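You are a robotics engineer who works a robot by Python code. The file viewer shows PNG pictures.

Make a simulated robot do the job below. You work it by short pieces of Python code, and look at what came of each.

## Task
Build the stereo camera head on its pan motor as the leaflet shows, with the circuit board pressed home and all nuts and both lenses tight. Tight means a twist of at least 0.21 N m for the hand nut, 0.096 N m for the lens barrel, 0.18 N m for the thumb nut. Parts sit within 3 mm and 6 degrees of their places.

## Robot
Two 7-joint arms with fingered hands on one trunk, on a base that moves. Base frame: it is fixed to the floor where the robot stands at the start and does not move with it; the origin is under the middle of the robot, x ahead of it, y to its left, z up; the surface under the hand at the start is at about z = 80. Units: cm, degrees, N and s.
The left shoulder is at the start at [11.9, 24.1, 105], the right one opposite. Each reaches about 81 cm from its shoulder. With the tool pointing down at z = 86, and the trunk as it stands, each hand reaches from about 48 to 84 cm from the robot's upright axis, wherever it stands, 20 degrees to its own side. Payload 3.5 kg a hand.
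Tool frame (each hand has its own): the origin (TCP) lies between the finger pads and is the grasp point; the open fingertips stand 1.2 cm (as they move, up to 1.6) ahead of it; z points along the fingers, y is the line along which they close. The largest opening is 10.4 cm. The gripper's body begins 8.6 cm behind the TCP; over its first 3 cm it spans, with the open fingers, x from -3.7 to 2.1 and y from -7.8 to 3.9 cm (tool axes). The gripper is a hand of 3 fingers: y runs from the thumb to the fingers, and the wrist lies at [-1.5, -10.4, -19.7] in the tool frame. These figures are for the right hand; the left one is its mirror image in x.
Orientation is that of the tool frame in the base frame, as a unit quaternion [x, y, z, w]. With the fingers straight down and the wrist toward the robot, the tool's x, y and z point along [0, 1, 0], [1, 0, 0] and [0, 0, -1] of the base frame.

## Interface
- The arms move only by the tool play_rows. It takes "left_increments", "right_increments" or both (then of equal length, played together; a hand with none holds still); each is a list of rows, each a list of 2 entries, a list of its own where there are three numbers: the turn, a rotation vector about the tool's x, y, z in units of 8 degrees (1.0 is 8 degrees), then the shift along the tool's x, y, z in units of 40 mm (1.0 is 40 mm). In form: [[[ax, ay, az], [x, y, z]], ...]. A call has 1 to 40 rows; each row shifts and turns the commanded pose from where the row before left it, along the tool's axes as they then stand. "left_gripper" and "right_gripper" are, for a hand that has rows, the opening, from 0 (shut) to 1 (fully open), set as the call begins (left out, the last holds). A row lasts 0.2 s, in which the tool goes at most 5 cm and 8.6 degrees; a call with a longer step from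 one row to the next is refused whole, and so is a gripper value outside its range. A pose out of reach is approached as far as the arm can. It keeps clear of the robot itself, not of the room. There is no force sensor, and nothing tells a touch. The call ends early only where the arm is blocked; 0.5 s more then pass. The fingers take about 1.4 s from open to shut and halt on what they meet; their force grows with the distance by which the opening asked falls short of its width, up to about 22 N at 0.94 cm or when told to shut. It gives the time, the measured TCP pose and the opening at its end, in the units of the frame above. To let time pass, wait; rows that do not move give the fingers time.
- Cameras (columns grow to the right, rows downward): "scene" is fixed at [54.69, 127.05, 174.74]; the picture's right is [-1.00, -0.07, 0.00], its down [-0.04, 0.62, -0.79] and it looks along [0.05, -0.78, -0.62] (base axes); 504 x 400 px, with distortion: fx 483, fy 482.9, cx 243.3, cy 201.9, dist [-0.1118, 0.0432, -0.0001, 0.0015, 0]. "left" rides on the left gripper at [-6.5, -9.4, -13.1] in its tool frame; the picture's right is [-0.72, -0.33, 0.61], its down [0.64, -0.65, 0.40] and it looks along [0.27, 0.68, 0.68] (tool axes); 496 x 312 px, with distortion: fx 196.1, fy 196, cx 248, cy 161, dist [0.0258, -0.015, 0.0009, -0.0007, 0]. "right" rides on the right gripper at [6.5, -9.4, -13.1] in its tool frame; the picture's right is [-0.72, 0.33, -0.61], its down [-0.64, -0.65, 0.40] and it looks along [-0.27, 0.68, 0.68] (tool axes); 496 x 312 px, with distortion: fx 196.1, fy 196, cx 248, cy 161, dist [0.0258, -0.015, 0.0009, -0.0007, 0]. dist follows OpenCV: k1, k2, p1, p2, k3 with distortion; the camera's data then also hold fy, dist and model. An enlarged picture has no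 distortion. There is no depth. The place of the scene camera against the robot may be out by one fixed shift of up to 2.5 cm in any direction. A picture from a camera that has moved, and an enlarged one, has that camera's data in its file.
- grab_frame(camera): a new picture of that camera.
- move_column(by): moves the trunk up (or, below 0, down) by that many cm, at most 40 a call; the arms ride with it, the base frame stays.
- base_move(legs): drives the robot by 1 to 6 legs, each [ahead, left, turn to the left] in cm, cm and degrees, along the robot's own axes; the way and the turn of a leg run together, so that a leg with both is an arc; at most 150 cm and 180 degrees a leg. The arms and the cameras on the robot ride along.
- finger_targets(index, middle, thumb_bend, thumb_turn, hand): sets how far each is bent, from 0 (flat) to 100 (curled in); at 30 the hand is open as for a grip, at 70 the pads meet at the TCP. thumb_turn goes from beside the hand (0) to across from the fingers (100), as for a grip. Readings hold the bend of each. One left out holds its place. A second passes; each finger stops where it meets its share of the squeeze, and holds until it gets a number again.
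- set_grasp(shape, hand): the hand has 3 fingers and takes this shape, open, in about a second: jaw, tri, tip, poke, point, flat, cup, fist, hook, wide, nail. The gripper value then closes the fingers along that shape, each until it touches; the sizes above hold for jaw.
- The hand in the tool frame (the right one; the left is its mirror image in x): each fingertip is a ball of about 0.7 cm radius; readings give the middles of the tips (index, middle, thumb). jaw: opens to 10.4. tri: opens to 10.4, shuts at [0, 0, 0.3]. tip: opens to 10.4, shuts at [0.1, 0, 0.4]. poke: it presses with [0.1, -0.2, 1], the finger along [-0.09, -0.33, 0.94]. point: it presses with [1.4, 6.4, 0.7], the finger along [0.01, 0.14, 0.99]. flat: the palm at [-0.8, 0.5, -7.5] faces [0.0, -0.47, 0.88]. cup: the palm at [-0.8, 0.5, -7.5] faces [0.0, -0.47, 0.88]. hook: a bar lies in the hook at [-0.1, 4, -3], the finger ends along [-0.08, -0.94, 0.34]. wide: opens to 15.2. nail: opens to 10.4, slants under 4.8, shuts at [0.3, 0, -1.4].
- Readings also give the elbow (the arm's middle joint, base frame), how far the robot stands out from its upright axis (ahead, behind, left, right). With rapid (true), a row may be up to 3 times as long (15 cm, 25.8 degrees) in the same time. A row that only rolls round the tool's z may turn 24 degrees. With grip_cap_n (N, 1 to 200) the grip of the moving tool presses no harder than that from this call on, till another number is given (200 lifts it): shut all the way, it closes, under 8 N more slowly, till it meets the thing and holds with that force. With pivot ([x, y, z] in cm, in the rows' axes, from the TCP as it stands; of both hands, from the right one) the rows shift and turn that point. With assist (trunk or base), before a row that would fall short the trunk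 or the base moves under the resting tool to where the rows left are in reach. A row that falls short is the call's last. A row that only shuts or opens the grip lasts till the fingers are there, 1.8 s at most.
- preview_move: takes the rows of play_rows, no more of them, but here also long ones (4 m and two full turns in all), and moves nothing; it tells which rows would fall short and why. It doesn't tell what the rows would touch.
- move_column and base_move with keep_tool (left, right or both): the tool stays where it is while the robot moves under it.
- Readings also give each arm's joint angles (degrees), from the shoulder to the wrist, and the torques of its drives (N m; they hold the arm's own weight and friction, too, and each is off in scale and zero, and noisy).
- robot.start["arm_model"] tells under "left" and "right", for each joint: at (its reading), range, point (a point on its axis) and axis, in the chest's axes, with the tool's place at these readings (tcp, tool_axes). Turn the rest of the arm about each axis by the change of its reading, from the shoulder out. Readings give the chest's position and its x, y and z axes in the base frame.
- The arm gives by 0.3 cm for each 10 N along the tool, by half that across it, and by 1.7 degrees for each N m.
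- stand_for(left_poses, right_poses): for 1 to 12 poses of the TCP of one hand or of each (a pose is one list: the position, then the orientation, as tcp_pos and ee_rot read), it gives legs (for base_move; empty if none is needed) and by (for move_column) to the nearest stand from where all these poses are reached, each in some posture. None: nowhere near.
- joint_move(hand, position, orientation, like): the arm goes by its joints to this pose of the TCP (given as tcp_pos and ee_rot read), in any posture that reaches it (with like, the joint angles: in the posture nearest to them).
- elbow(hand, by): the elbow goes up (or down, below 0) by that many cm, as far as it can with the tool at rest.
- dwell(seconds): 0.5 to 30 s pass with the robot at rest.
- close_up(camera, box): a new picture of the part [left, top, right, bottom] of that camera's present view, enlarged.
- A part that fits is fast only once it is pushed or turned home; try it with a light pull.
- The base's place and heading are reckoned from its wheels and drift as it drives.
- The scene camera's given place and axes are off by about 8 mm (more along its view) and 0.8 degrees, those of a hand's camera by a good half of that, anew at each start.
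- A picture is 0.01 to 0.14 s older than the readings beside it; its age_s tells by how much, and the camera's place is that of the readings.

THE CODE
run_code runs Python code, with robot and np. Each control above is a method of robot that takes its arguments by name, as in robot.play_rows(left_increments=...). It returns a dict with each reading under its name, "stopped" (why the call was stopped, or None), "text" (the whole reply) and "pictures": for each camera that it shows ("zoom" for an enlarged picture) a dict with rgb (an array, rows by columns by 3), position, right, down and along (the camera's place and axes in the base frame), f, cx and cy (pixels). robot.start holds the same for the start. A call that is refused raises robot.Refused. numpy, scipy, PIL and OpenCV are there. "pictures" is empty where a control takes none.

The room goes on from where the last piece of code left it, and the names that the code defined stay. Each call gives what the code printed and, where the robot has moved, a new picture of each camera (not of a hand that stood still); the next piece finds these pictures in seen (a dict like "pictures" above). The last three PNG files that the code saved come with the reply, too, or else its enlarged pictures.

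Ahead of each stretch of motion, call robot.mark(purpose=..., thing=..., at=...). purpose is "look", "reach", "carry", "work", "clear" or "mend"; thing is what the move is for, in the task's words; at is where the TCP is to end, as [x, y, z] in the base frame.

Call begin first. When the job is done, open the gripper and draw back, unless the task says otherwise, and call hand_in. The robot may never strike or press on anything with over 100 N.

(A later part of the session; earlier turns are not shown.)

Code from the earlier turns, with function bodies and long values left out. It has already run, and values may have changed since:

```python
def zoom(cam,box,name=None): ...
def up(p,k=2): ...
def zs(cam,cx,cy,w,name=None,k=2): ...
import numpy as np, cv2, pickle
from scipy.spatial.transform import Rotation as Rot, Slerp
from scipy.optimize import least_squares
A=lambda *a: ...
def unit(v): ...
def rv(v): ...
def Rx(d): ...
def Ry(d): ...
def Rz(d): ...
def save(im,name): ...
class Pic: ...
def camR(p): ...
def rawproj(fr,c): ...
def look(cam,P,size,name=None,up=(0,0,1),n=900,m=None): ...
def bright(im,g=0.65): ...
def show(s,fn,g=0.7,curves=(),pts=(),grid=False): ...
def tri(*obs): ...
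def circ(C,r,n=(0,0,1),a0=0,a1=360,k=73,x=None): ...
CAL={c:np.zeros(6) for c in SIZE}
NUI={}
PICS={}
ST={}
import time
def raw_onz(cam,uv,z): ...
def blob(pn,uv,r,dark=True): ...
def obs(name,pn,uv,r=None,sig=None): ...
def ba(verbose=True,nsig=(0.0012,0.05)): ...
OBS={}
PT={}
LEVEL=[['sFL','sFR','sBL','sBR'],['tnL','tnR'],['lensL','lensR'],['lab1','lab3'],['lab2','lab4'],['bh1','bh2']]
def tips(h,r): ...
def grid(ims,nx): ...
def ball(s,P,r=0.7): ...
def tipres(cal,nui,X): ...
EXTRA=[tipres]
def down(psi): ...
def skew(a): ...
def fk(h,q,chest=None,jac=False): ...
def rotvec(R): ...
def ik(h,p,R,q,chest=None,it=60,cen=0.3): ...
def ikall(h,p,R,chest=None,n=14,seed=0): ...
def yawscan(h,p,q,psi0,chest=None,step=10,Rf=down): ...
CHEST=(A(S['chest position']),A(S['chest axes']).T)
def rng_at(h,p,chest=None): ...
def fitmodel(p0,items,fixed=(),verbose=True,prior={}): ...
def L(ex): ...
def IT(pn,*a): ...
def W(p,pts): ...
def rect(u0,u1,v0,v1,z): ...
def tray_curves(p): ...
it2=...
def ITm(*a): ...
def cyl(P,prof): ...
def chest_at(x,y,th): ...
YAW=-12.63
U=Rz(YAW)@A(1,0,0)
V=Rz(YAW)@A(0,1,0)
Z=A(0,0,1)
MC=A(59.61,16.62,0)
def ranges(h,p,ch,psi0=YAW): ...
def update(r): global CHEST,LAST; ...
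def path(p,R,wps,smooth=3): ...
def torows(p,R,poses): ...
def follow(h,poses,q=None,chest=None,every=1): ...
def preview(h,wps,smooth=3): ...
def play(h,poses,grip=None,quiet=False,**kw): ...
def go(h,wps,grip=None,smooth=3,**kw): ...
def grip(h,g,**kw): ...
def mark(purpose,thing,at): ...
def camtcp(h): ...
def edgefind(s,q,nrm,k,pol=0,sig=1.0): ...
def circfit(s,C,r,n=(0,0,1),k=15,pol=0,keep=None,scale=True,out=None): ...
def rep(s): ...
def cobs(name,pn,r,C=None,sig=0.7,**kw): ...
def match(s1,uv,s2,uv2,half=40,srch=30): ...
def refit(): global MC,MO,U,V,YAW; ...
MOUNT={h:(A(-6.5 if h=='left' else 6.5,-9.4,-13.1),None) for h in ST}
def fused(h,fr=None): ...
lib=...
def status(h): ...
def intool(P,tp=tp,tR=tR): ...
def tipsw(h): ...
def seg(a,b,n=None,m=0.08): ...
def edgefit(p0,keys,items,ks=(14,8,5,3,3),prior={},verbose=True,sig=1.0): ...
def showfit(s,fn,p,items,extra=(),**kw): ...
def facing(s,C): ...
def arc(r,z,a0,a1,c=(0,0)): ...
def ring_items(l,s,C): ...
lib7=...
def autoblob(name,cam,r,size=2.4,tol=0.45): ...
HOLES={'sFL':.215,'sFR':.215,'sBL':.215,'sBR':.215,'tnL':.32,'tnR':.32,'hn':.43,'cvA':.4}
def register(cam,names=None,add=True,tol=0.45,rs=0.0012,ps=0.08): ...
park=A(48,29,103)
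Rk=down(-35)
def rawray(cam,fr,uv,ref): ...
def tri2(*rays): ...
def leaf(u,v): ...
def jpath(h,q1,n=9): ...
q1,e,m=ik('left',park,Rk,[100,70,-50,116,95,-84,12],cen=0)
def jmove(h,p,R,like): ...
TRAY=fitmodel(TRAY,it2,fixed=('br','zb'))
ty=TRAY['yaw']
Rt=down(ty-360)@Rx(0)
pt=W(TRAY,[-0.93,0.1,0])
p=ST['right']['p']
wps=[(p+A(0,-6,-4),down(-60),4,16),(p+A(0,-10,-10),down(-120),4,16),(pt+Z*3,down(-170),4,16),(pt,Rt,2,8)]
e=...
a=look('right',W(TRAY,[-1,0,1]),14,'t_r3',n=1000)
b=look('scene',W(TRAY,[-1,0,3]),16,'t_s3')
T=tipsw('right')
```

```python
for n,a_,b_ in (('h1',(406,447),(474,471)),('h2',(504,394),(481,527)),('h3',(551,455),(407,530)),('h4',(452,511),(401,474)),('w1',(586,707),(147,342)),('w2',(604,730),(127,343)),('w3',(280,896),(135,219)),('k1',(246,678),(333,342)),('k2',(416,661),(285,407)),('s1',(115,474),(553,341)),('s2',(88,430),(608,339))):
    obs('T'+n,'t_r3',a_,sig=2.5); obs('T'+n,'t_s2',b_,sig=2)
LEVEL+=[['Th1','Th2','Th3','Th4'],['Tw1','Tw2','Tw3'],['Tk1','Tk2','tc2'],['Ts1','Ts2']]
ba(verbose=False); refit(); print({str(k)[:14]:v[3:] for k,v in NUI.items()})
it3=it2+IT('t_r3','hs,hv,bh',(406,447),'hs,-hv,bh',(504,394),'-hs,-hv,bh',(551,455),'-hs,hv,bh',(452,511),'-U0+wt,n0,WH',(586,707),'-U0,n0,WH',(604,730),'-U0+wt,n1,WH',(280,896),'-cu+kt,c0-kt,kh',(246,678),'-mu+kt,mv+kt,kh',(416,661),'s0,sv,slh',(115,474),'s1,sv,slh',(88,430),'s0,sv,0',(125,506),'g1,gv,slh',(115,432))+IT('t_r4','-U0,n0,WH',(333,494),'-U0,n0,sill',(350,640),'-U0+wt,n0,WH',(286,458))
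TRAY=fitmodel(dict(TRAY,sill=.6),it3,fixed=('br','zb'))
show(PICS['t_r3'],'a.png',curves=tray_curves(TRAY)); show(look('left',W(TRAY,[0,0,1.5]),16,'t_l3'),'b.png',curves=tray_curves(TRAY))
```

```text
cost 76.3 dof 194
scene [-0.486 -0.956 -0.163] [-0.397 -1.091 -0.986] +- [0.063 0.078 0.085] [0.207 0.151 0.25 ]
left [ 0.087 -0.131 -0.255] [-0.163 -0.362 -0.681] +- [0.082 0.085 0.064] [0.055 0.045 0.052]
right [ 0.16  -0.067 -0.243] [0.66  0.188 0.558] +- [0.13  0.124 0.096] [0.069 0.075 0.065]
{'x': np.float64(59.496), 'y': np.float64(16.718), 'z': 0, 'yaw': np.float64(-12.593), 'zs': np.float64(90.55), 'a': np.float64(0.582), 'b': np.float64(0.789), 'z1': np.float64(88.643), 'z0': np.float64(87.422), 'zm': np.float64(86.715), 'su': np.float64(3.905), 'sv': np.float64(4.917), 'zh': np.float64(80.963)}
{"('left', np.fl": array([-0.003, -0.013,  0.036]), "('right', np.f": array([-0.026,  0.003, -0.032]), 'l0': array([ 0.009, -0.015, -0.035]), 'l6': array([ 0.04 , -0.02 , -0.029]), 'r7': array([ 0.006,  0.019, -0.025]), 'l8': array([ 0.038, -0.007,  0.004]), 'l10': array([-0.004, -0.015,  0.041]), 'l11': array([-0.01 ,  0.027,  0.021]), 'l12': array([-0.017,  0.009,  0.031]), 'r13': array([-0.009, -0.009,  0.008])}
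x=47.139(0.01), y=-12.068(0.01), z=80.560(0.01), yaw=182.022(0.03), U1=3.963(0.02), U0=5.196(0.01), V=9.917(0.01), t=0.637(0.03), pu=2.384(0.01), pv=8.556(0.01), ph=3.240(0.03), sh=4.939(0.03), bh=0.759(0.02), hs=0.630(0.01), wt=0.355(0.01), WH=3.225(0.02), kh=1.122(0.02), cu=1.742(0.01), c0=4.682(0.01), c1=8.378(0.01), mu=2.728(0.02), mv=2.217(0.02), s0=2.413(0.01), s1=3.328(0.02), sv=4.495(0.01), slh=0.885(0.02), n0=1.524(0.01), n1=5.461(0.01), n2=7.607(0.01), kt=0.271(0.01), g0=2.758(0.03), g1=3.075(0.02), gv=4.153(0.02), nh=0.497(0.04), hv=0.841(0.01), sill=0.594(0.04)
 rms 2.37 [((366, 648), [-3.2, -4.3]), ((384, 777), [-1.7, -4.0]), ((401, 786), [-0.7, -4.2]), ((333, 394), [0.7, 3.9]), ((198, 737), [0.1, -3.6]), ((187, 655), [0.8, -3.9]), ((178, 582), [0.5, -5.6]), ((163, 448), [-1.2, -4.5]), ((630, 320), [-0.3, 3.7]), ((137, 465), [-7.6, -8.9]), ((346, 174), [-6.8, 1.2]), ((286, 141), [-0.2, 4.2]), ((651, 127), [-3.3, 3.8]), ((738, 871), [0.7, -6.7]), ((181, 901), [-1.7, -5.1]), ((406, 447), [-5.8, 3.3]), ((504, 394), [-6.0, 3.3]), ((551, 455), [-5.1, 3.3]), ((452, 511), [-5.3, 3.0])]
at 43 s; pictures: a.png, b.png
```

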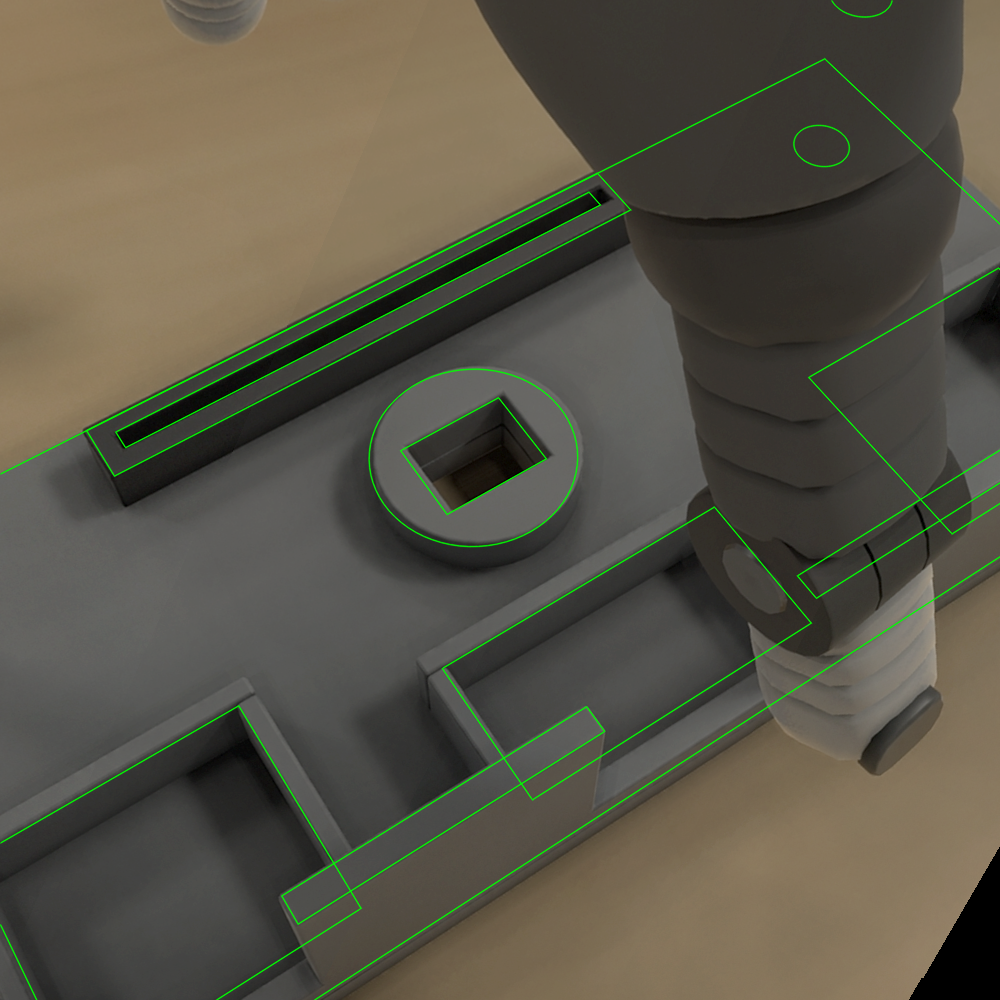

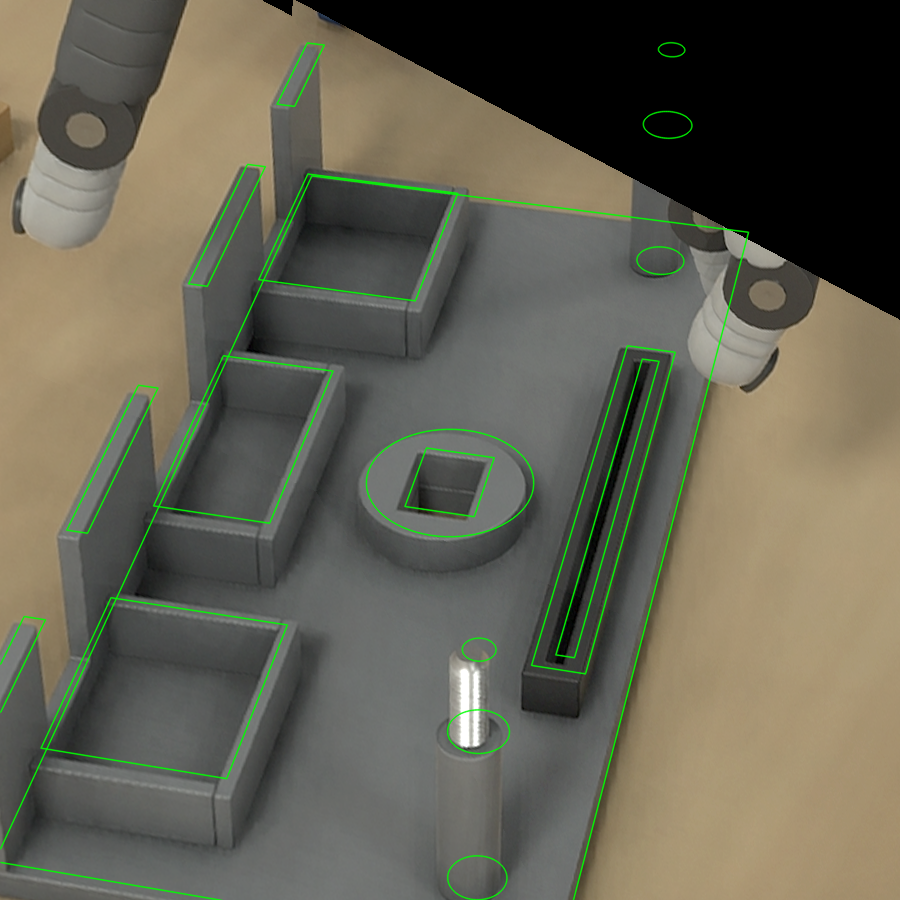

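```python
lib2b=r'''
def ba(verbose=False,nsig=(0.0012,0.045)):
    from scipy.sparse import lil_matrix
    names=[n for n in OBS if len({PICS[p].grp for p in OBS[n]})>1]
    X0=np.array([tri(*[(p,o[0]) for p,o in OBS[n].items()])[0] for n in names])
    grps=sorted(({PICS[p].grp for n in names for p in OBS[n]}|{PICS[i[1]].grp for m in MODELS.values() for i in m[2]})-{'scene'},key=str); cams=['scene','left','right']
    ng=len(grps); mk=[(m,k) for m in MODELS for k in MODELS[m][0] if k not in MODELS[m][1]]; n0=18+6*ng; n1=n0+3*len(names)
    def unpack(x):
        mp={m:dict(MODELS[m][0]) for m in MODELS}
        for (m,k),v in zip(mk,x[n1:]): mp[m][k]=v
        return {c:x[6*i:6*i+6] for i,c in enumerate(cams)},{g:x[18+6*i:24+6*i] for i,g in enumerate(grps)},x[n0:n1].reshape(-1,3),mp
    L_=[(p,i,uv,sg) for i,n in enumerate(names) for p,(uv,sg) in OBS[n].items()]; j=len(names); MI=[]
    for m in MODELS:
        for f,p,uv in MODELS[m][2]: L_.append((p,j,A(uv),2.0)); MI.append((m,f)); j+=1
    gl=sorted({PICS[l[0]].grp for l in L_},key=str); rep_={PICS[l[0]].grp:PICS[l[0]] for l in L_}
    gi=np.array([gl.index(PICS[l[0]].grp) for l in L_]); xi=np.array([l[1] for l in L_]); UV=np.array([l[2] for l in L_]); SG=np.array([l[3] for l in L_])
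    QQ=np.array([PICS[l[0]].Q for l in L_]); FF=np.array([PICS[l[0]].f for l in L_]); CC=np.array([PICS[l[0]].c for l in L_]); cache={}
    def reproj(x):
        cal,nui,X,mp=unpack(x); key=x[n1:].tobytes()
        if key not in cache:
            if len(cache)>200: cache.clear()
            cache[key]=np.array([f(mp[m]) for m,f in MI]).reshape(-1,3)
        XX=np.vstack([X,cache[key]]); ps=[rep_[g].pose(cal,nui) for g in gl]
        P=np.array([a[0] for a in ps]); R=np.array([a[1]@rep_[g].Q.T for a,g in zip(ps,gl)])
        c=np.einsum('ni,nij->nj',np.einsum('ni,nij->nj',XX[xi]-P[gi],R[gi]),QQ)
        return c[:,:2]/c[:,2:]*FF[:,None]+CC-UV,cal,nui,X,mp
    def res(x):
        e,cal,nui,X,mp=reproj(x); e=(e/SG[:,None]).ravel(); r=[e/(1+(e/3)**2)**.25]
        r+= [cal['scene'][:3]/0.012,cal['scene'][3:]/1.6]
        for c in cams[1:]: r+=[cal[c][:3]/0.006,cal[c][3:]/0.45]
        for g in grps: r+=[nui[g][:3]/nsig[0],nui[g][3:]/(nsig[1] if isinstance(g,str) else 0.08)]
        for G in LEVEL:
            z=np.array([X[names.index(n),2] for n in G if n in names])
            if len(z)>1: r.append((z-z.mean())/0.015)
        for f in EXTRA: r.append(np.ravel(f(cal,nui,dict(zip(names,X)))))
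        r.append([(mp[m][k]-MODELS[m][0][k])/5 for m,k in mk])
        return np.concatenate(r)
    x0=np.r_[np.concatenate([CAL[c] for c in cams]),np.concatenate([NUI.get(g,np.zeros(6)) for g in grps]),X0.ravel(),[MODELS[m][0][k] for m,k in mk]]
    o=least_squares(res,x0,x_scale='jac',max_nfev=15,ftol=1e-5); e,cal,nui,X,mp=reproj(o.x)
    sd=np.sqrt(np.diag(np.linalg.inv(o.jac.T@o.jac))); sc=unpack(sd)[0]
    CAL.update({c:v.copy() for c,v in cal.items()}); NUI.update({g:v.copy() for g,v in nui.items()}); PT.update(zip(names,X))
    for m in MODELS: MODELS[m][0].update({k:float(v) for k,v in mp[m].items()}); print(m,{k:round(float(v),3) for k,v in mp[m].items()})
    print('cost',round(2*o.cost,1),'dof',len(o.fun)-len(o.x))
    for c in cams: print(c,np.degrees(cal[c][:3]),cal[c][3:],'+-',np.degrees(sc[c][:3]),sc[c][3:])
    print('outliers',[(l[0],np.round(l[2]).tolist(),np.round(x,1).tolist()) for l,x in zip(L_,e) if abs(x).max()>2.5*l[3]])
'''
exec(lib2b)
it4=[i for i in it3 if i[2] not in((137,465),(346,174))]+IT('t_l3','-hs,hv,bh',(419,453),'hs,hv,bh',(487,461),'hs,-hv,bh',(467,520),'-hs,-hv,bh',(397,510),'-U0+wt,n0,WH',(201,289),'-U0,n0,WH',(184,286),'-U0+wt,-n0,WH',(150,396),'-U0+wt,-n1,WH',(79,538),'-U0,-n1,WH',(59,535),'-U0+wt,n1,WH',(259,167),'-U0+wt,V,WH',(322,46),
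  's0,sv,slh',(620,347),'s1,sv,slh',(668,352),'s0,-sv,slh',(522,672),'s1,-sv,slh',(578,679),'s0,-sv,0',(522,709),'-cu+kt,-c1-kt,kh',(233,789),'-cu+kt,-c1-kt,0',(233,846),'-cu+kt,-c0+kt,kh',(300,622),'-cu+kt,c0-kt,kh',(421,305),'-mu+kt,mv+kt,kh',(345,366),'pu,-pv,sh',(469,657))
for n in [n for n in OBS if n[0]=='T' or n in('tpA','tc1','tc2')]: del OBS[n]
MODELS={'tray':(TRAY,('br','zb'),it4)}
t=time.time(); ba(); refit(); print(time.time()-t); print({str(k)[:14]:v[3:] for k,v in NUI.items()})
show(PICS['t_r3'],'a.png',curves=tray_curves(TRAY)); show(PICS['t_l3'],'b.png',curves=tray_curves(TRAY))
```

```text
tray {'x': 47.161, 'y': -12.076, 'z': 80.604, 'yaw': 182.033, 'U1': 3.953, 'U0': 5.183, 'V': 9.965, 't': 0.581, 'pu': 2.387, 'pv': 8.62, 'ph': 3.227, 'sh': 4.915, 'bh': 0.732, 'hs': 0.629, 'wt': 0.346, 'WH': 3.202, 'kh': 1.123, 'cu': 1.735, 'c0': 4.771, 'c1': 8.432, 'mu': 2.726, 'mv': 2.256, 's0': 2.41, 's1': 3.329, 'sv': 4.578, 'slh': 0.849, 'n0': 1.607, 'n1': 5.527, 'n2': 7.674, 'kt': 0.275, 'g0': 2.761, 'g1': 3.077, 'gv': 4.229, 'nh': 0.444, 'hv': 0.84, 'br': 1.5, 'zb': 0.0, 'sill': 0.575}
cost 155.4 dof 376
scene [-0.433 -0.979 -0.187] [-0.309 -0.999 -0.661] +- [0.053 0.068 0.072] [0.183 0.128 0.219]
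left [ 0.071 -0.111 -0.273] [-0.209 -0.373 -0.722] +- [0.07  0.075 0.059] [0.051 0.042 0.05 ]
right [ 0.266 -0.031 -0.193] [0.607 0.215 0.559] +- [0.101 0.098 0.083] [0.057 0.06  0.056]
outliers [('t_l3', [233.0, 789.0], [-2.3, 8.5]), ('t_l3', [421.0, 305.0], [-0.5, 5.3])]
{'x': np.float64(59.471), 'y': np.float64(16.745), 'z': 0, 'yaw': np.float64(-12.574), 'zs': np.float64(90.619), 'a': np.float64(0.58), 'b': np.float64(0.789), 'z1': np.float64(88.722), 'z0': np.float64(87.502), 'zm': np.float64(86.8), 'su': np.float64(3.895), 'sv': np.float64(4.907), 'zh': np.float64(81.064)}
2.5267179012298584
{"('left', np.fl": array([ 0.001, -0.039,  0.043]), "('right', np.f": array([-0.052,  0.015, -0.032]), 'l0': array([ 0.011, -0.006, -0.036]), 'l6': array([ 0.046, -0.007, -0.028]), 'r7': array([-0.003,  0.019, -0.019]), 'l8': array([0.042, 0.009, 0.007]), 'l10': array([ 0.001, -0.001,  0.046]), 'l11': array([-0.001,  0.03 ,  0.015]), 'l12': array([-0.006,  0.004,  0.027]), 'r13': array([-0.019, -0.033, -0.011]), 'l14': array([-0.038, -0.008,  0.021])}
at 43 s; pictures: a.png, b.png
```

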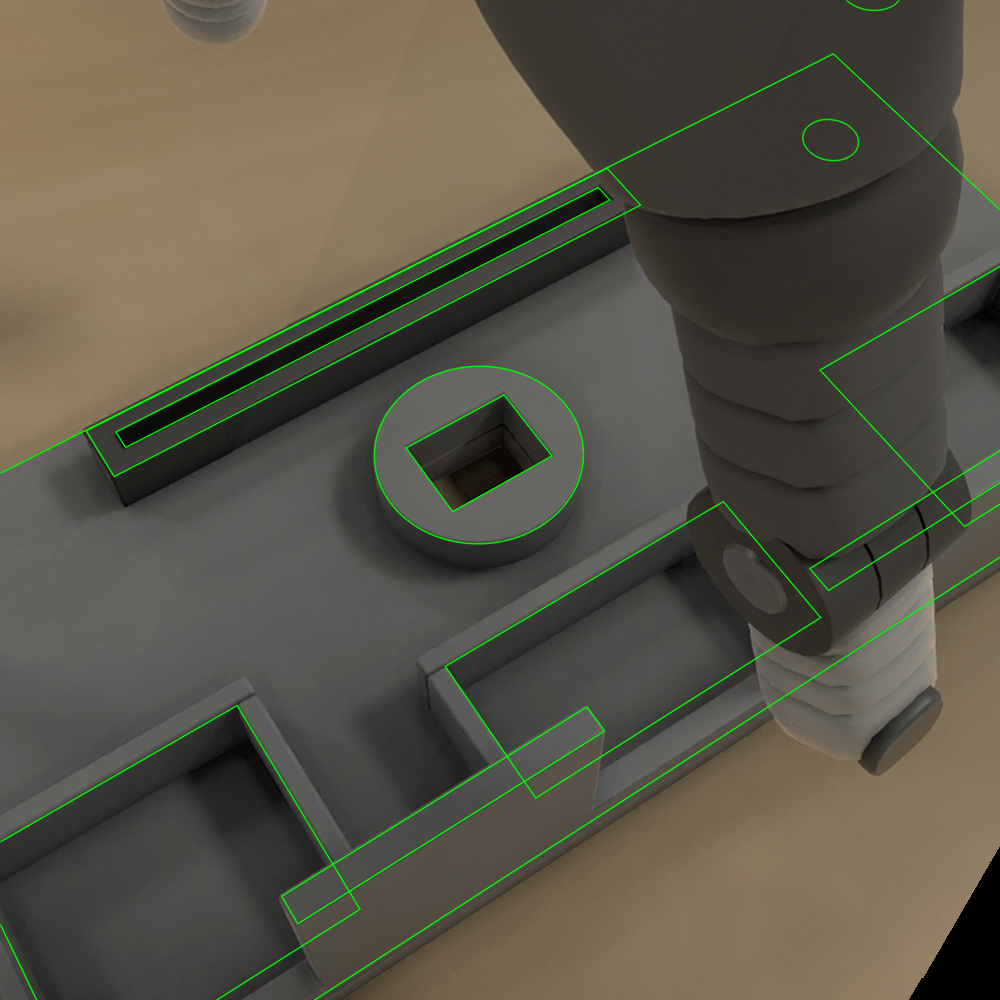

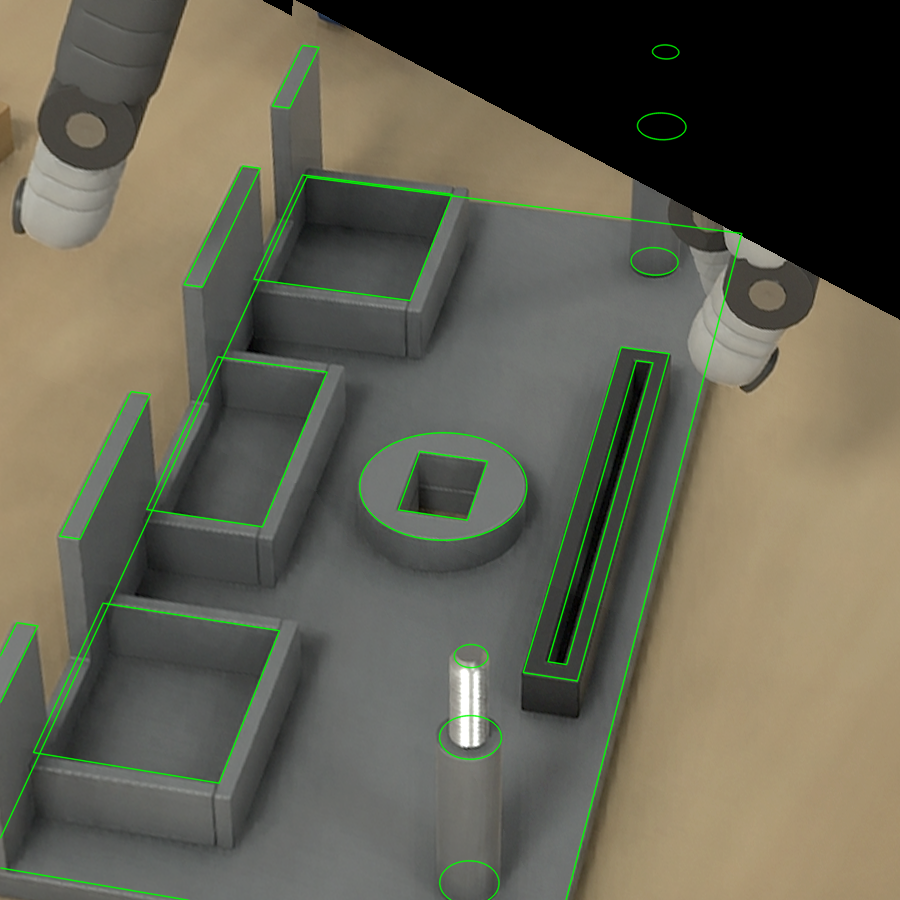

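```python
ZT=80.0
ST['right']['p']+=A(-0.03,0.07,0.05)
Rg=down(TRAY['yaw']-360)@Rx(-3); pg=W(TRAY,[-0.93,0.12,0]); pg[2]=81.50
go('right',[(pg+Z*1.5,Rg,1.6),(pg,Rg,0.7)],quiet=False)
grip('right',0.0,grip_cap_n=16)
a=look('right',W(TRAY,[-1,0,1]),14,'t_r5',n=1000); b=look('left',W(TRAY,[-1,0,1.5]),15,'t_l5'); T=tipsw('right'); print(T)
show(a,'a.png',curves=tray_curves(TRAY)+[ball(a,t) for t in T]); show(b,'b.png',curves=[ball(b,t) for t in T])
```

```text
right t=45.0 stop=None cmd=[ 48.095 -12.163  81.5  ] real-cmd=[-0.03  -0.093 -0.071] rot=[-0.037  0.033 -0.072] gap=10.34 bend=[30.0, 30.0, 30.0, 97.0]
   tips=[[0.56, 5.8, 0.26], [-1.17, 5.86, 0.39], [0.05, -5.94, 0.15]] q=[ 121.4   13.2 -125.4   74.4  -35.9   93.5   43.2] tq=[16.7   0.45  5.39 -0.96  0.34  0.35  0.11]
right t=46.4 stop=None cmd=[ 48.095 -12.163  81.5  ] real-cmd=[ 0.037 -0.073 -0.056] rot=[-0.06  -0.099 -0.09 ] gap=8.11 bend=[39.0, 39.0, 39.0, 98.0]
   tips=[[0.66, 4.7, 0.36], [-1.09, 4.78, 0.4], [-0.05, -4.84, 0.27]] q=[ 121.5   13.2 -125.4   74.4  -35.9   93.4   43.2] tq=[16.2   0.71  5.53 -1.    0.53  0.61  0.09]
[[ 43.445 -13.055  81.324]
 [ 43.304 -11.309  81.286]
 [ 52.948 -12.023  80.929]]
at 46 s; pictures: scene, right, a.png, b.png
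```

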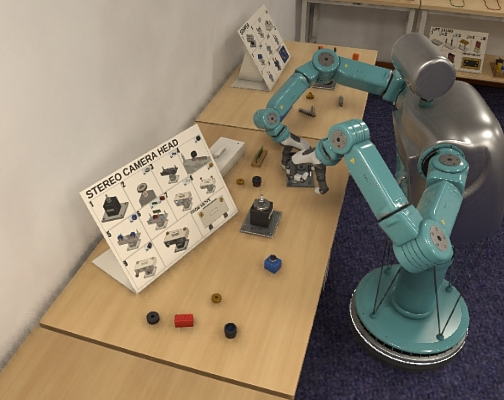

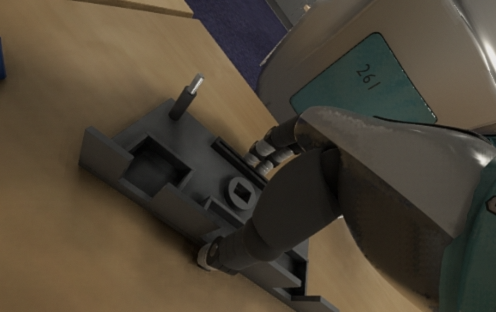

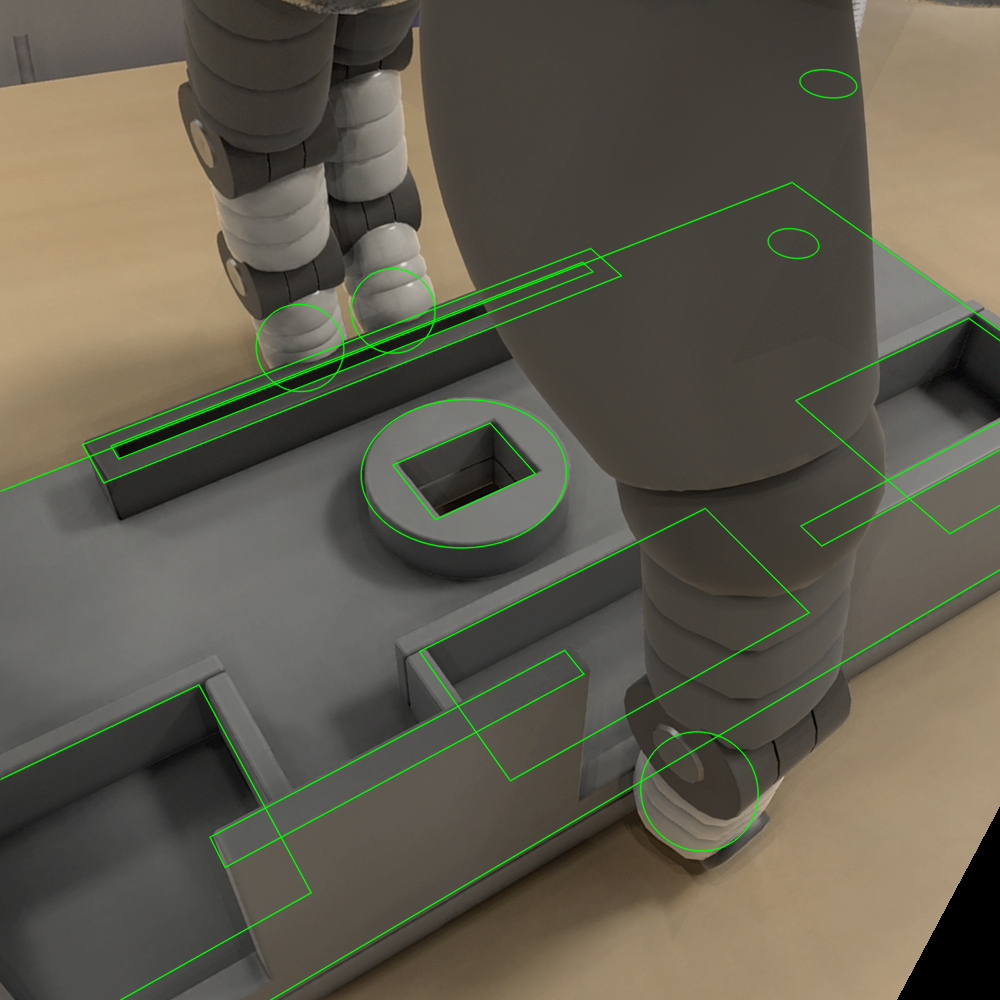

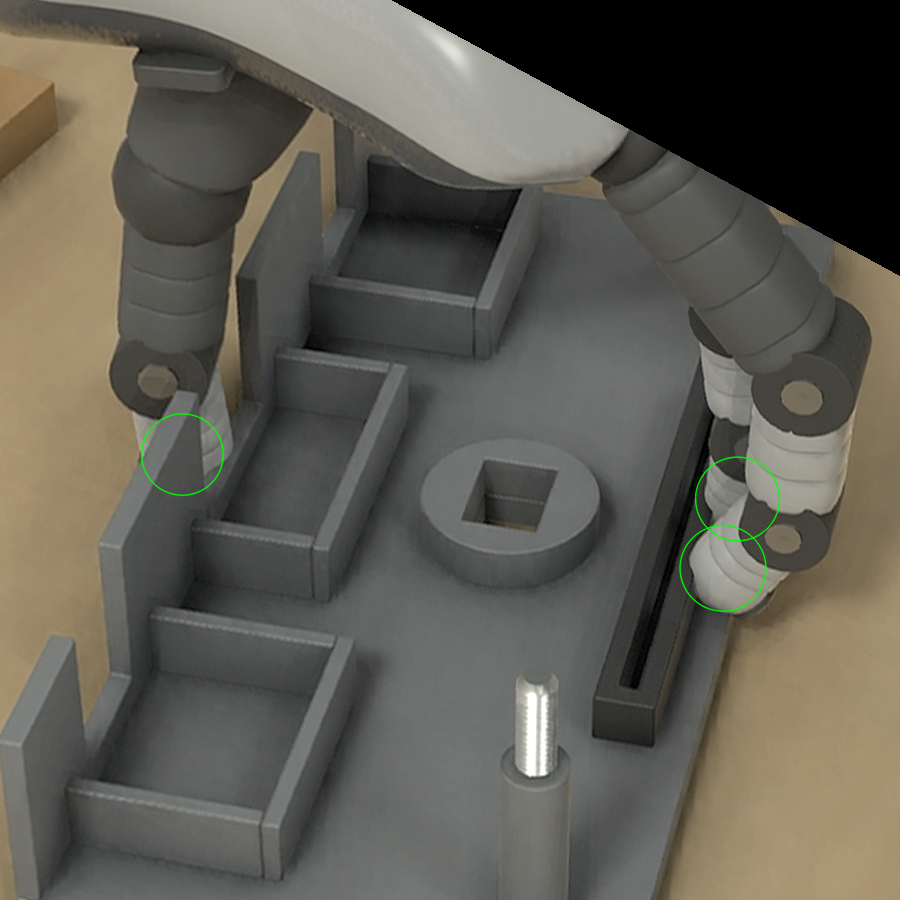

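```python
mark('carry','tray',MC-0.93*U+Z*89)
go('right',[(pg+Z*3,None,0.8)])
def tray_items(pn,which):
    g=lambda ex: (lambda p,c=compile(ex,'','eval'): W(p,eval(c,{'seg':seg,'circ':circ,'np':np},p)))
    E={'hole':['seg([hs,hv,bh],[hs,-hv,bh])','seg([hs,-hv,bh],[-hs,-hv,bh])','seg([-hs,-hv,bh],[-hs,hv,bh])','seg([-hs,hv,bh],[hs,hv,bh])'],
       'slotL':['seg([g0,gv,slh],[g0,2,slh])','seg([s0,sv,0],[s0,1,0])','seg([s0,sv,slh],[s1,sv,slh])'],
       'slotR':['seg([g0,-gv,slh],[g0,-2,slh])','seg([s0,-sv,0],[s0,-1,0])','seg([s0,-sv,slh],[s1,-sv,slh])'],
       'wallL':['seg([-U0+wt,n0,WH],[-U0+wt,n1,WH])','seg([-U0+wt,n2,WH],[-U0+wt,V,WH])','seg([-U0,V,WH],[-U0,V,0])','seg([-U0,3,-t],[-U0,V,-t])'],
       'wallR':['seg([-U0+wt,-n0,WH],[-U0+wt,-n1,WH])','seg([-U0+wt,-n2,WH],[-U0+wt,-V,WH])','seg([-U0,-V,WH],[-U0,-V,0])','seg([-U0,-3,-t],[-U0,-V,-t])'],
       'backL':['seg([U1,5.5,0],[U1,V,0])','seg([U1,V,0],[0,V,0])'],'backR':['seg([U1,-5.5,0],[U1,-V,0])','seg([U1,-V,0],[0,-V,0])']}
    return [(pn,g(e)) for w in which for e in E[w]]
a=look('right',W(TRAY,[-1,2.5,4]),19,'t_r6',n=1100); b=look('left',W(TRAY,[-1,0,4.5]),17,'t_l6')
items=tray_items('t_r6',['hole','slotL','wallL','backL'])+tray_items('t_l6',['hole','slotR'])
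TH=edgefit(dict(TRAY,z=TRAY['z']+3,rx=0,ry=0),['x','y','z','yaw','rx','ry'],items)
show(a,'a.png',curves=tray_curves(TH)); show(b,'b.png',curves=tray_curves(TH))
```

```text
right t=47.9 stop=None cmd=[ 48.095 -12.163  84.5  ] real-cmd=[-0.097 -0.175  0.037] rot=[-0.031 -0.04  -0.125] gap=8.07 bend=[39.0, 39.0, 40.0, 98.0]
   tips=[[0.66, 4.7, 0.36], [-1.09, 4.78, 0.4], [-0.05, -4.84, 0.27]] q=[ 124.6   14.1 -123.9   75.5  -34.5   96.1   44.6] tq=[17.3   0.61  6.89 -1.69  0.64  0.72  0.14]
x=46.965(0.01), y=-12.208(0.01), z=83.476(0.02), yaw=181.398(0.12), rx=0.486(0.24), ry=-3.237(0.13) | inl 0.66 [(0, -3.1, 0.0), (2, 0.8, 0.3), (3, 0.2, 0.5), (6, 0.8, 0.6), (7, -0.8, 0.5), (9, -1.9, 0.3), (11, -3.1, 0.2), (15, -2.4, 0.0), (18, 1.1, 0.4), (19, 2.9, 0.0)]
at 48 s; pictures: scene, right, a.png, b.png
```

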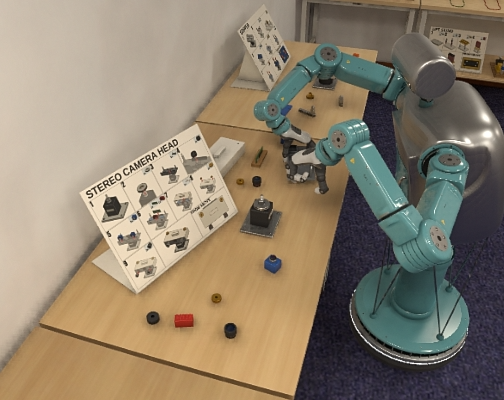

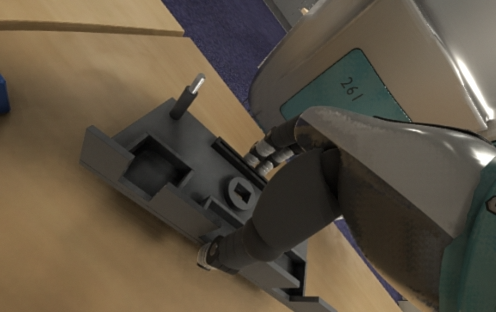

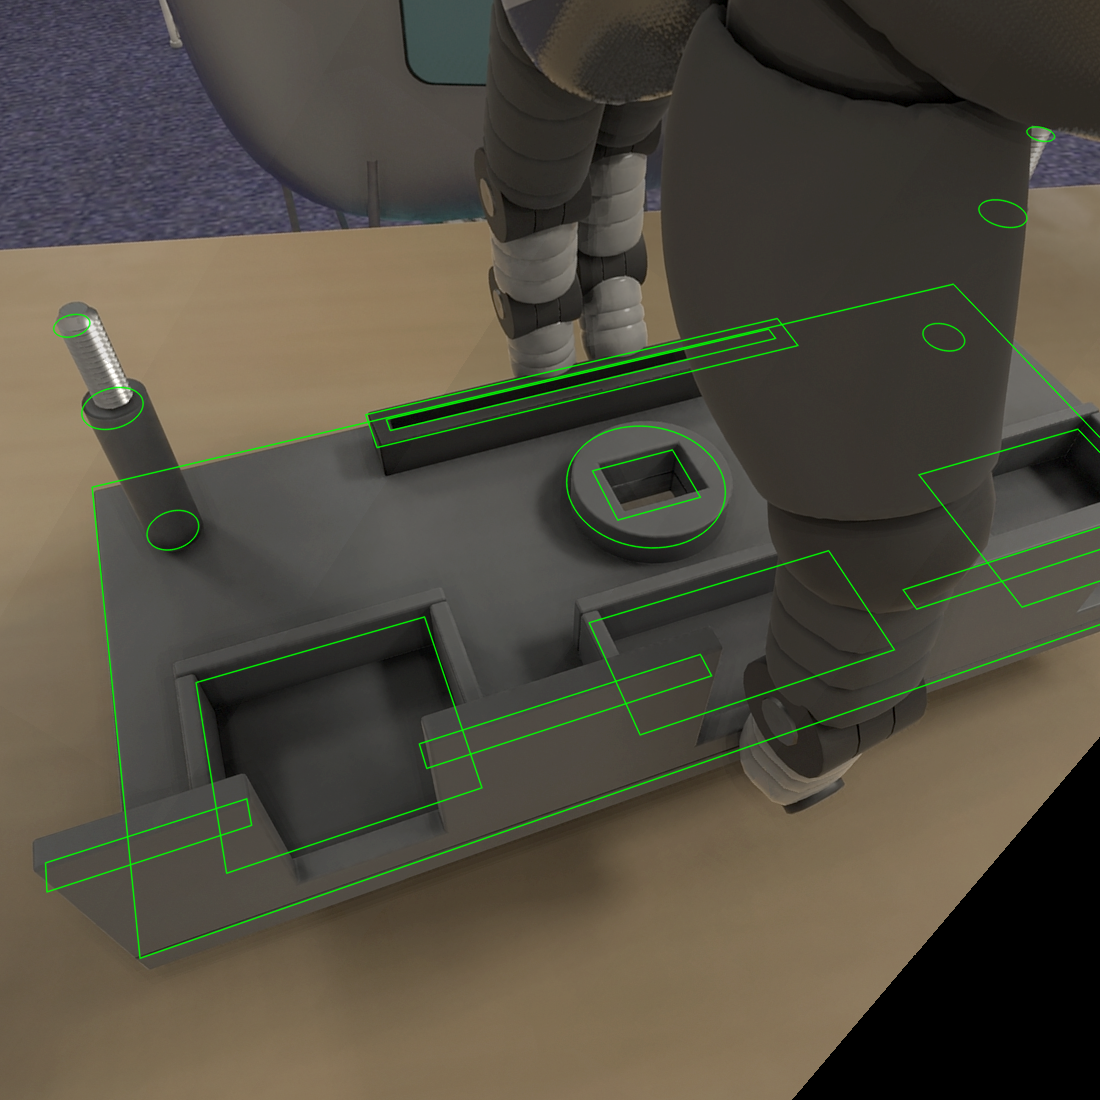

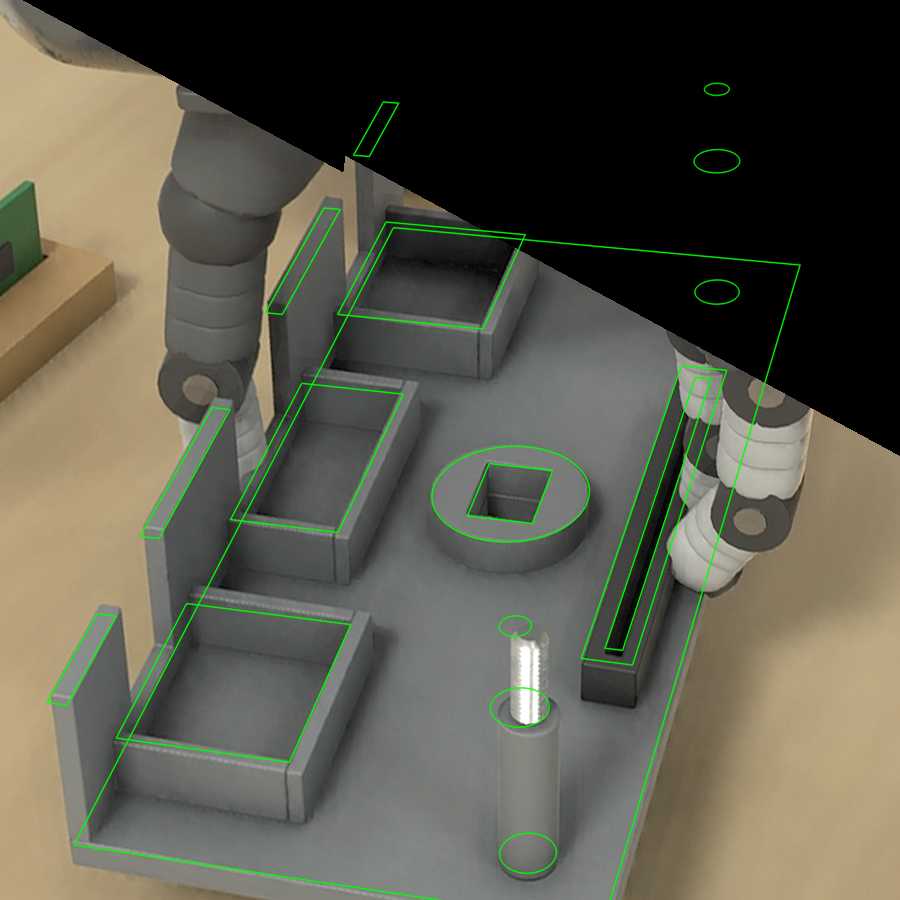

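```python
POSE=('x','y','z','yaw','rx','ry')
def posefit(p0,items,keys=POSE,**kw): return fitmodel(p0,items,fixed=[k for k in p0 if k not in keys],**kw)
def RP(p): return Rz(p['yaw'])@Rx(p.get('rx',0))@Ry(p.get('ry',0))
def PP(p): return A(p['x'],p['y'],p['z'])
def setpose(p,P,R):
    e=Rot.from_matrix(R).as_euler('ZXY',degrees=True); return dict(p,x=P[0],y=P[1],z=P[2],yaw=e[0],rx=e[1],ry=e[2])
def campose(s):
    "tool pose that goes with a hand picture, registration included"
    s=PICS[s] if isinstance(s,str) else s; n=NUI.get(s.grp,np.zeros(6)); R=rv(n[:3])@s.tR
    return s.p0+n[3:]-R@MOUNT[s.cam][0],R
def inhand(p,s):
    tp,tR=campose(s); return tR.T@(PP(p)-tp),tR.T@RP(p)
its=IT('t_r6','hs,hv,bh',(598,464),'hs,-hv,bh',(682,444),'-hs,-hv,bh',(709,488),'-hs,hv,bh',(622,511),'pu,pv,sh',(75,311),'-U0+wt,n2,WH',(245,773),'-U0+wt,V,WH',(33,840),'-U0,V,WH',(34,868),'-U0,V,-t',(150,969),'U1,V,0',(93,490),'-U0+wt,n0,WH',(712,628),'-U0+wt,n1,WH',(422,717),'s0,sv,0',(385,475),'-cu+kt,c1+kt,kh',(173,662),'pu,-pv,sh',(1041,133))
its+=IT('t_l6','-hs,hv,bh',(489,463),'hs,hv,bh',(552,471),'hs,-hv,bh',(532,523),'-hs,-hv,bh',(468,516),'pu,-pv,sh',(530,636),'s0,-sv,slh',(582,664),'s1,-sv,slh',(636,671),'-U0+wt,-n0,WH',(234,401),'-U0+wt,-n2,WH',(122,607),'-U0,-V,WH',(51,697))
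TH=posefit(dict(TRAY,z=TRAY['z']+3,rx=0,ry=0),its)
tip_,tiR=inhand(TH,'t_r6'); print(tip_,tiR)
BASE=MC-50*U; print(BASE)
chB=chest_at(BASE[0],BASE[1],YAW)
# carry pose (relative to the robot) and placing pose at the new stand
Rplace=Rz(YAW)@tiR.T; pplace=MC+Z*(87.5+0.58)-Rplace@tip_; print(pplace,np.degrees(rotvec(Rplace@down(YAW).T)))
def torel(p,R): return Rz(-YAW)@(p-BASE),Rz(-YAW)@R
pc,Rc=torel(pplace+Z*9-2*U-3*V,Rplace); print(pc)
p=ST['right']['p']; R=ST['right']['R']
wps=[(p+A(0,0,6),None,2),(p+A(0.5,2,12),Rz(55)@R,2.5,7),(A(49,-6,98),Rz(115)@R,2.5,7),(pc,Rc,2.5,7)]
preview('right',wps+[(torel(pplace+Z*4,Rplace)[0],None),(torel(pplace,Rplace)[0],None)])
```

```text
x=46.998(0.01), y=-12.142(0.01), z=83.597(0.01), yaw=181.720(0.06), rx=1.085(0.07), ry=-0.350(0.12)
 rms 2.67 [((682, 444), [-6.5, 1.3]), ((709, 488), [-4.6, 2.3]), ((33, 840), [6.2, -2.3]), ((34, 868), [6.1, -1.5]), ((150, 969), [-1.2, -4.9]), ((1041, 133), [-7.4, -2.6]), ((489, 463), [-1.2, -4.4]), ((468, 516), [-1.6, -4.2])]
[-0.229  0.943  0.99 ] [[-0.003  1.    -0.018]
 [ 0.999  0.004  0.045]
 [ 0.046 -0.018 -0.999]]
[10.67 27.63  0.  ]
[58.56  17.197 89.021] [-1.59  -2.318  0.219]
[47.012 -2.757 98.021]
  own IK: worst err 0.00, least margin 2, end q [ 130.   12. -105.  118. -112.   83.  -71.]
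35 rows: every row is in reach
right fingertips at the last pose, as now bent (base frame): [[53.7, 0.8, 88.8], [53.8, -0.9, 88.8], [44.2, 0.2, 88.5]]
at 48 s; pictures: scene
```

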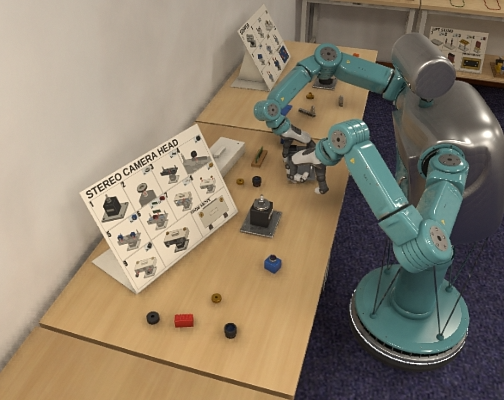

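```python
TE=[np.eye(3),np.zeros(3)]
def update(r):
    global CHEST,LAST,ODO
    LAST=r; E,t=TE
    for h in ('left','right'):
        if h+'_tcp_pos' in r:
            ST[h]['pm']=E@A(r[h+'_tcp_pos'])+t; ST[h]['Rm']=E@Rot.from_quat(r[h+'_ee_rot']).as_matrix()
            ST[h]['q']=A(r[h+'_joint angles']); ST[h]['tips']=A(r[h+'_fingertips']); ST[h]['gap']=r.get(h+'_finger_gap'); ST[h]['tq']=A(r[h+'_joint torques']); ST[h]['bend']=r[h+'_bend']
    if 'chest position' in r: CHEST=(E@A(r['chest position'])+t,E@A(r['chest axes']).T)
    if 'robot x, y, heading' in r: ODO=A(r['robot x, y, heading'])
def frame(cam):
    fr=dict(robot.grab_frame(camera=cam)['pictures'][cam])
    if cam!='scene':
        E,t=TE; fr['position']=E@fr['position']+t
        for k in('right','down','along'): fr[k]=E@fr[k]
    return fr
lib=lib.replace("fr=robot.grab_frame(camera=cam)['pictures'][cam]","fr=frame(cam)"); exec(lib)
lib7=lib7.replace("fr=robot.grab_frame(camera=cam)['pictures'][cam]","fr=frame(cam)"); _H=HOLES; exec(lib7)
def fused(h,fr=None):
    fr=fr or frame(h); s=ST[h]; pf,Rf=fk(h,s['q']); Rc=camR(fr)@MOUNT[h][1].T; pc=fr['position']-Rf@MOUNT[h][0]
    R=Rf@rv(0.3*rotvec(Rf.T@Rc)+0.3*rotvec(Rf.T@s['Rm'])); return 0.45*pf+0.275*pc+0.275*s['pm'],R
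def mark(purpose,thing,at): robot.mark(purpose=purpose,thing=thing,at=[round(float(x),1) for x in TE[0].T@(A(at)-TE[1])])
def jmove(h,p,R,like):
    E,t=TE; r=robot.joint_move(hand=h,position=[float(x) for x in E.T@(p-t)],orientation=Rot.from_matrix(E.T@R).as_quat().tolist(),like=[float(x) for x in like]); update(r)
    ST[h]['p']=A(p).copy(); ST[h]['R']=R.copy(); status(h)
    if r['stopped']: print(r['text'])
def basepose():
    E,t=TE; return E@A(ODO[0],ODO[1],0)+t, ODO[2]+np.degrees(np.arctan2(E[1,0],E[0,0]))
def drive(P,th,keep=None):
    b,t0=basepose(); d=Rz(-t0)@(A(P[0],P[1],0)-b); a=th-t0; v=Rz(-a/2)@d/np.sinc(np.radians(a)/2/np.pi)
    r=robot.base_move(legs=[[float(v[0]),float(v[1]),float(a)]],**({'keep_tool':keep} if keep else {})); update(r); b1,t1=basepose(); print('base',b1,t1,r['stopped'],r['time'])
    for h in ST:
        if keep not in(h,'both'): ST[h]['p']=b1+Rz(t1-t0)@(ST[h]['p']-b); ST[h]['R']=Rz(t1-t0)@ST[h]['R']
        status(h)
    return r
go('right',wps)
r=drive(BASE,YAW); print(r['text'])
```

```text
right t=54.8 stop=None cmd=[47.012 -2.757 98.021] real-cmd=[-0.018 -0.053 -0.042] rot=[-0.061  0.052 -0.099] gap=8.07 bend=[39.0, 39.0, 40.0, 99.0]
   tips=[[0.66, 4.7, 0.36], [-1.09, 4.78, 0.4], [-0.05, -4.84, 0.27]] q=[ 146.    19.  -102.   121.5  -95.9   80.5  -77.8] tq=[13.46  2.67  7.76 -2.68 -0.65  0.21  0.05]
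base [10.53 28.01  0.  ] -11.6 None 57.1
left t=57.1 stop=None cmd=[ 63.437  46.938 103.   ] real-cmd=[-0.007 -0.23  -0.048] rot=[-0.079  0.004 -0.089] gap=5.52 bend=[54.0, 93.0, 38.0, 100.0]
   tips=[[-0.01, 3.36, -0.92], [0.9, -0.41, -4.71], [0.01, -3.59, -0.89]] q=[101.1  70.3 -46.3 116.2  98.4 -89.3  13. ] tq=[ 8.27  0.53  4.28 -0.59 -0.31  0.68 -0.12]
right t=57.1 stop=None cmd=[56.083 16.028 98.021] real-cmd=[-0.081 -0.214 -0.059] rot=[-0.065  0.117 -0.227] gap=8.07 bend=[39.0, 39.0, 40.0, 99.0]
   tips=[[0.66, 4.7, 0.36], [-1.09, 4.78, 0.4], [-0.05, -4.84, 0.27]] q=[ 146.    19.  -102.   121.4  -95.8   80.5  -77.9] tq=[12.78  2.22  7.4  -2.61 -0.69  0.15  0.11]
time: 57.1
left_tcp_pos: [63.48, 46.76, 102.92]
left_ee_rot: [0.929, 0.369, 0.0, 0.001]
left_finger_gap: 5.52
left_shape: nail
left_bend: [54.0, 93.0, 38.0, 100.0]
left_fingertips: [[-0.01, 3.36, -0.92], [0.9, -0.41, -4.71], [0.01, -3.59, -0.89]]
left_joint angles: [101.1, 70.3, -46.3, 116.2, 98.4, -89.3, 13.0]
left_joint torques: [8.27, 0.53, 4.28, -0.59, -0.31, 0.68, -0.12]
left_elbow: [45.09, 73.74, 105.73]
right_tcp_pos: [55.99, 15.9, 97.99]
right_ee_rot: [0.775, 0.632, 0.007, 0.023]
right_finger_gap: 8.07
right_shape: jaw
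right_bend: [39.0, 39.0, 40.0, 99.0]
right_fingertips: [[0.66, 4.7, 0.36], [-1.09, 4.78, 0.4], [-0.05, -4.84, 0.27]]
right_joint angles: [146.0, 19.0, -102.0, 121.4, -95.8, 80.5, -77.9]
right_joint torques: [12.78, 2.22, 7.4, -2.61, -0.69, 0.15, 0.11]
right_elbow: [38.6, -9.41, 123.6]
trunk travel left (down, up): [-15.0, 60.4]
robot x, y, heading: [10.53, 28.01, -11.6]
stands out: [54.2, 24.0, 59.1, 37.4]
chest position: [20.36, 26.01, 105.61]
chest axes: [[0.9403, -0.1954, -0.2787], [0.2034, 0.9791, -0.0003], [0.2729, -0.0564, 0.9604]]
at 57 s; pictures: scene, right, left
```

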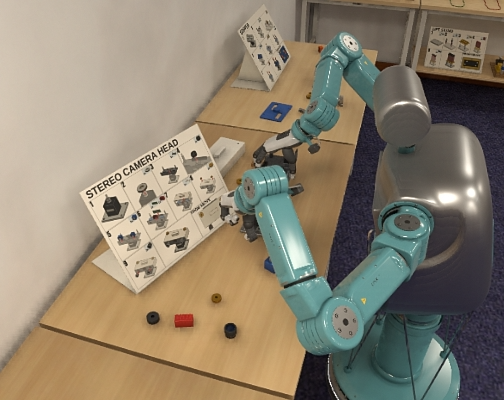

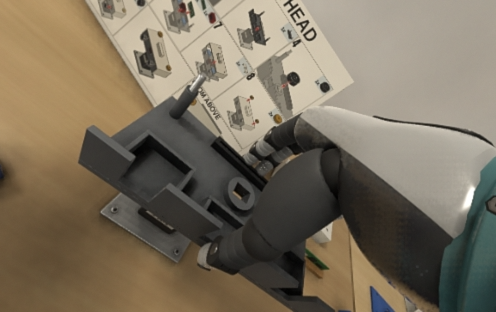

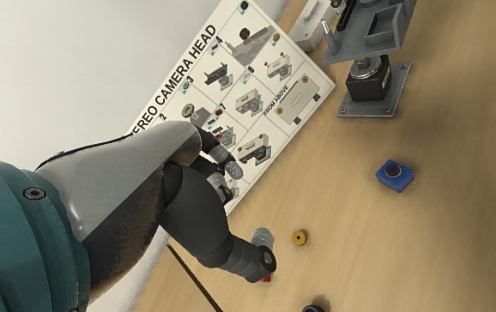

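```python
def rebase(got):
    """got: (name, pic, uv); solves the base's drift (x, y, heading) and moves everything of the robot by it"""
    b,_=basepose()
    def res(x):
        r=[]
        for n,pn,uv in got:
            s=PICS[pn]; X=Rz(-x[2])@(PT[n]-b-A(x[0],x[1],0))+b; D=np.linalg.norm(PT[n]-s.p0)
            r.append((s.proj(X,None,{})-uv)*D/s.f)
        r=np.concatenate(r)/0.04; return np.r_[r/(1+(r/3)**2)**.25,x[:2]/3,x[2]/3]
    o=least_squares(res,np.zeros(3)); x=o.x; print('drift',x,'res cm',np.round(o.fun[:-3]*0.04,2)); return x,b
def applybase(x,b):
    global CHEST
    E=Rz(x[2]); t=b+A(x[0],x[1],0)-E@b; TE[1]=E@TE[1]+t; TE[0]=E@TE[0]
    for h in ST:
        for k in('p','pm'): ST[h][k]=E@ST[h][k]+t
        for k in('R','Rm'): ST[h][k]=E@ST[h][k]
    CHEST=(E@CHEST[0]+t,E@CHEST[1]); print('base now',basepose())
got=[]
for cam,ns in (('left',['sFL','sBL','sFR','tnL']),('right',['sFL','sFR'])):
    for n in ns:
        o=autoblob(n,cam,HOLES[n],size=3.6,tol=1.3); print(cam,n,o)
        if o: got.append((n,o[0],o[1]))
save(np.hstack([show(PICS[g[1]],None) for g in got]),'a.png')
x,b=rebase(got)
```

```text
left sFL ('sFL_l19_114', array([ 94.282, 117.655]), array([-0.093,  0.326]))
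left sBL ('sBL_l19_115', array([ 87.801, 117.593]), array([-0.21 ,  0.324]))
left sFR ('sFR_l19_116', array([ 94.653, 116.34 ]), array([-0.087,  0.302]))
left tnL ('tnL_l19_117', array([ 73.608, 101.894]), array([-0.465,  0.043]))
right sFL ('sFL_r20_118', array([82.613, 95.26 ]), array([-0.304, -0.076]))
right sFR ('sFR_r20_119', array([ 84.679, 106.721]), array([-0.266,  0.13 ]))
drift [-0.037 -0.194 -0.223] res cm [-0.03 -0.04 -0.01 -0.06 -0.03 -0.05  0.04  0.02 -0.07  0.07 -0.01  0.1 ]
at 57 s; pictures: a.png
```

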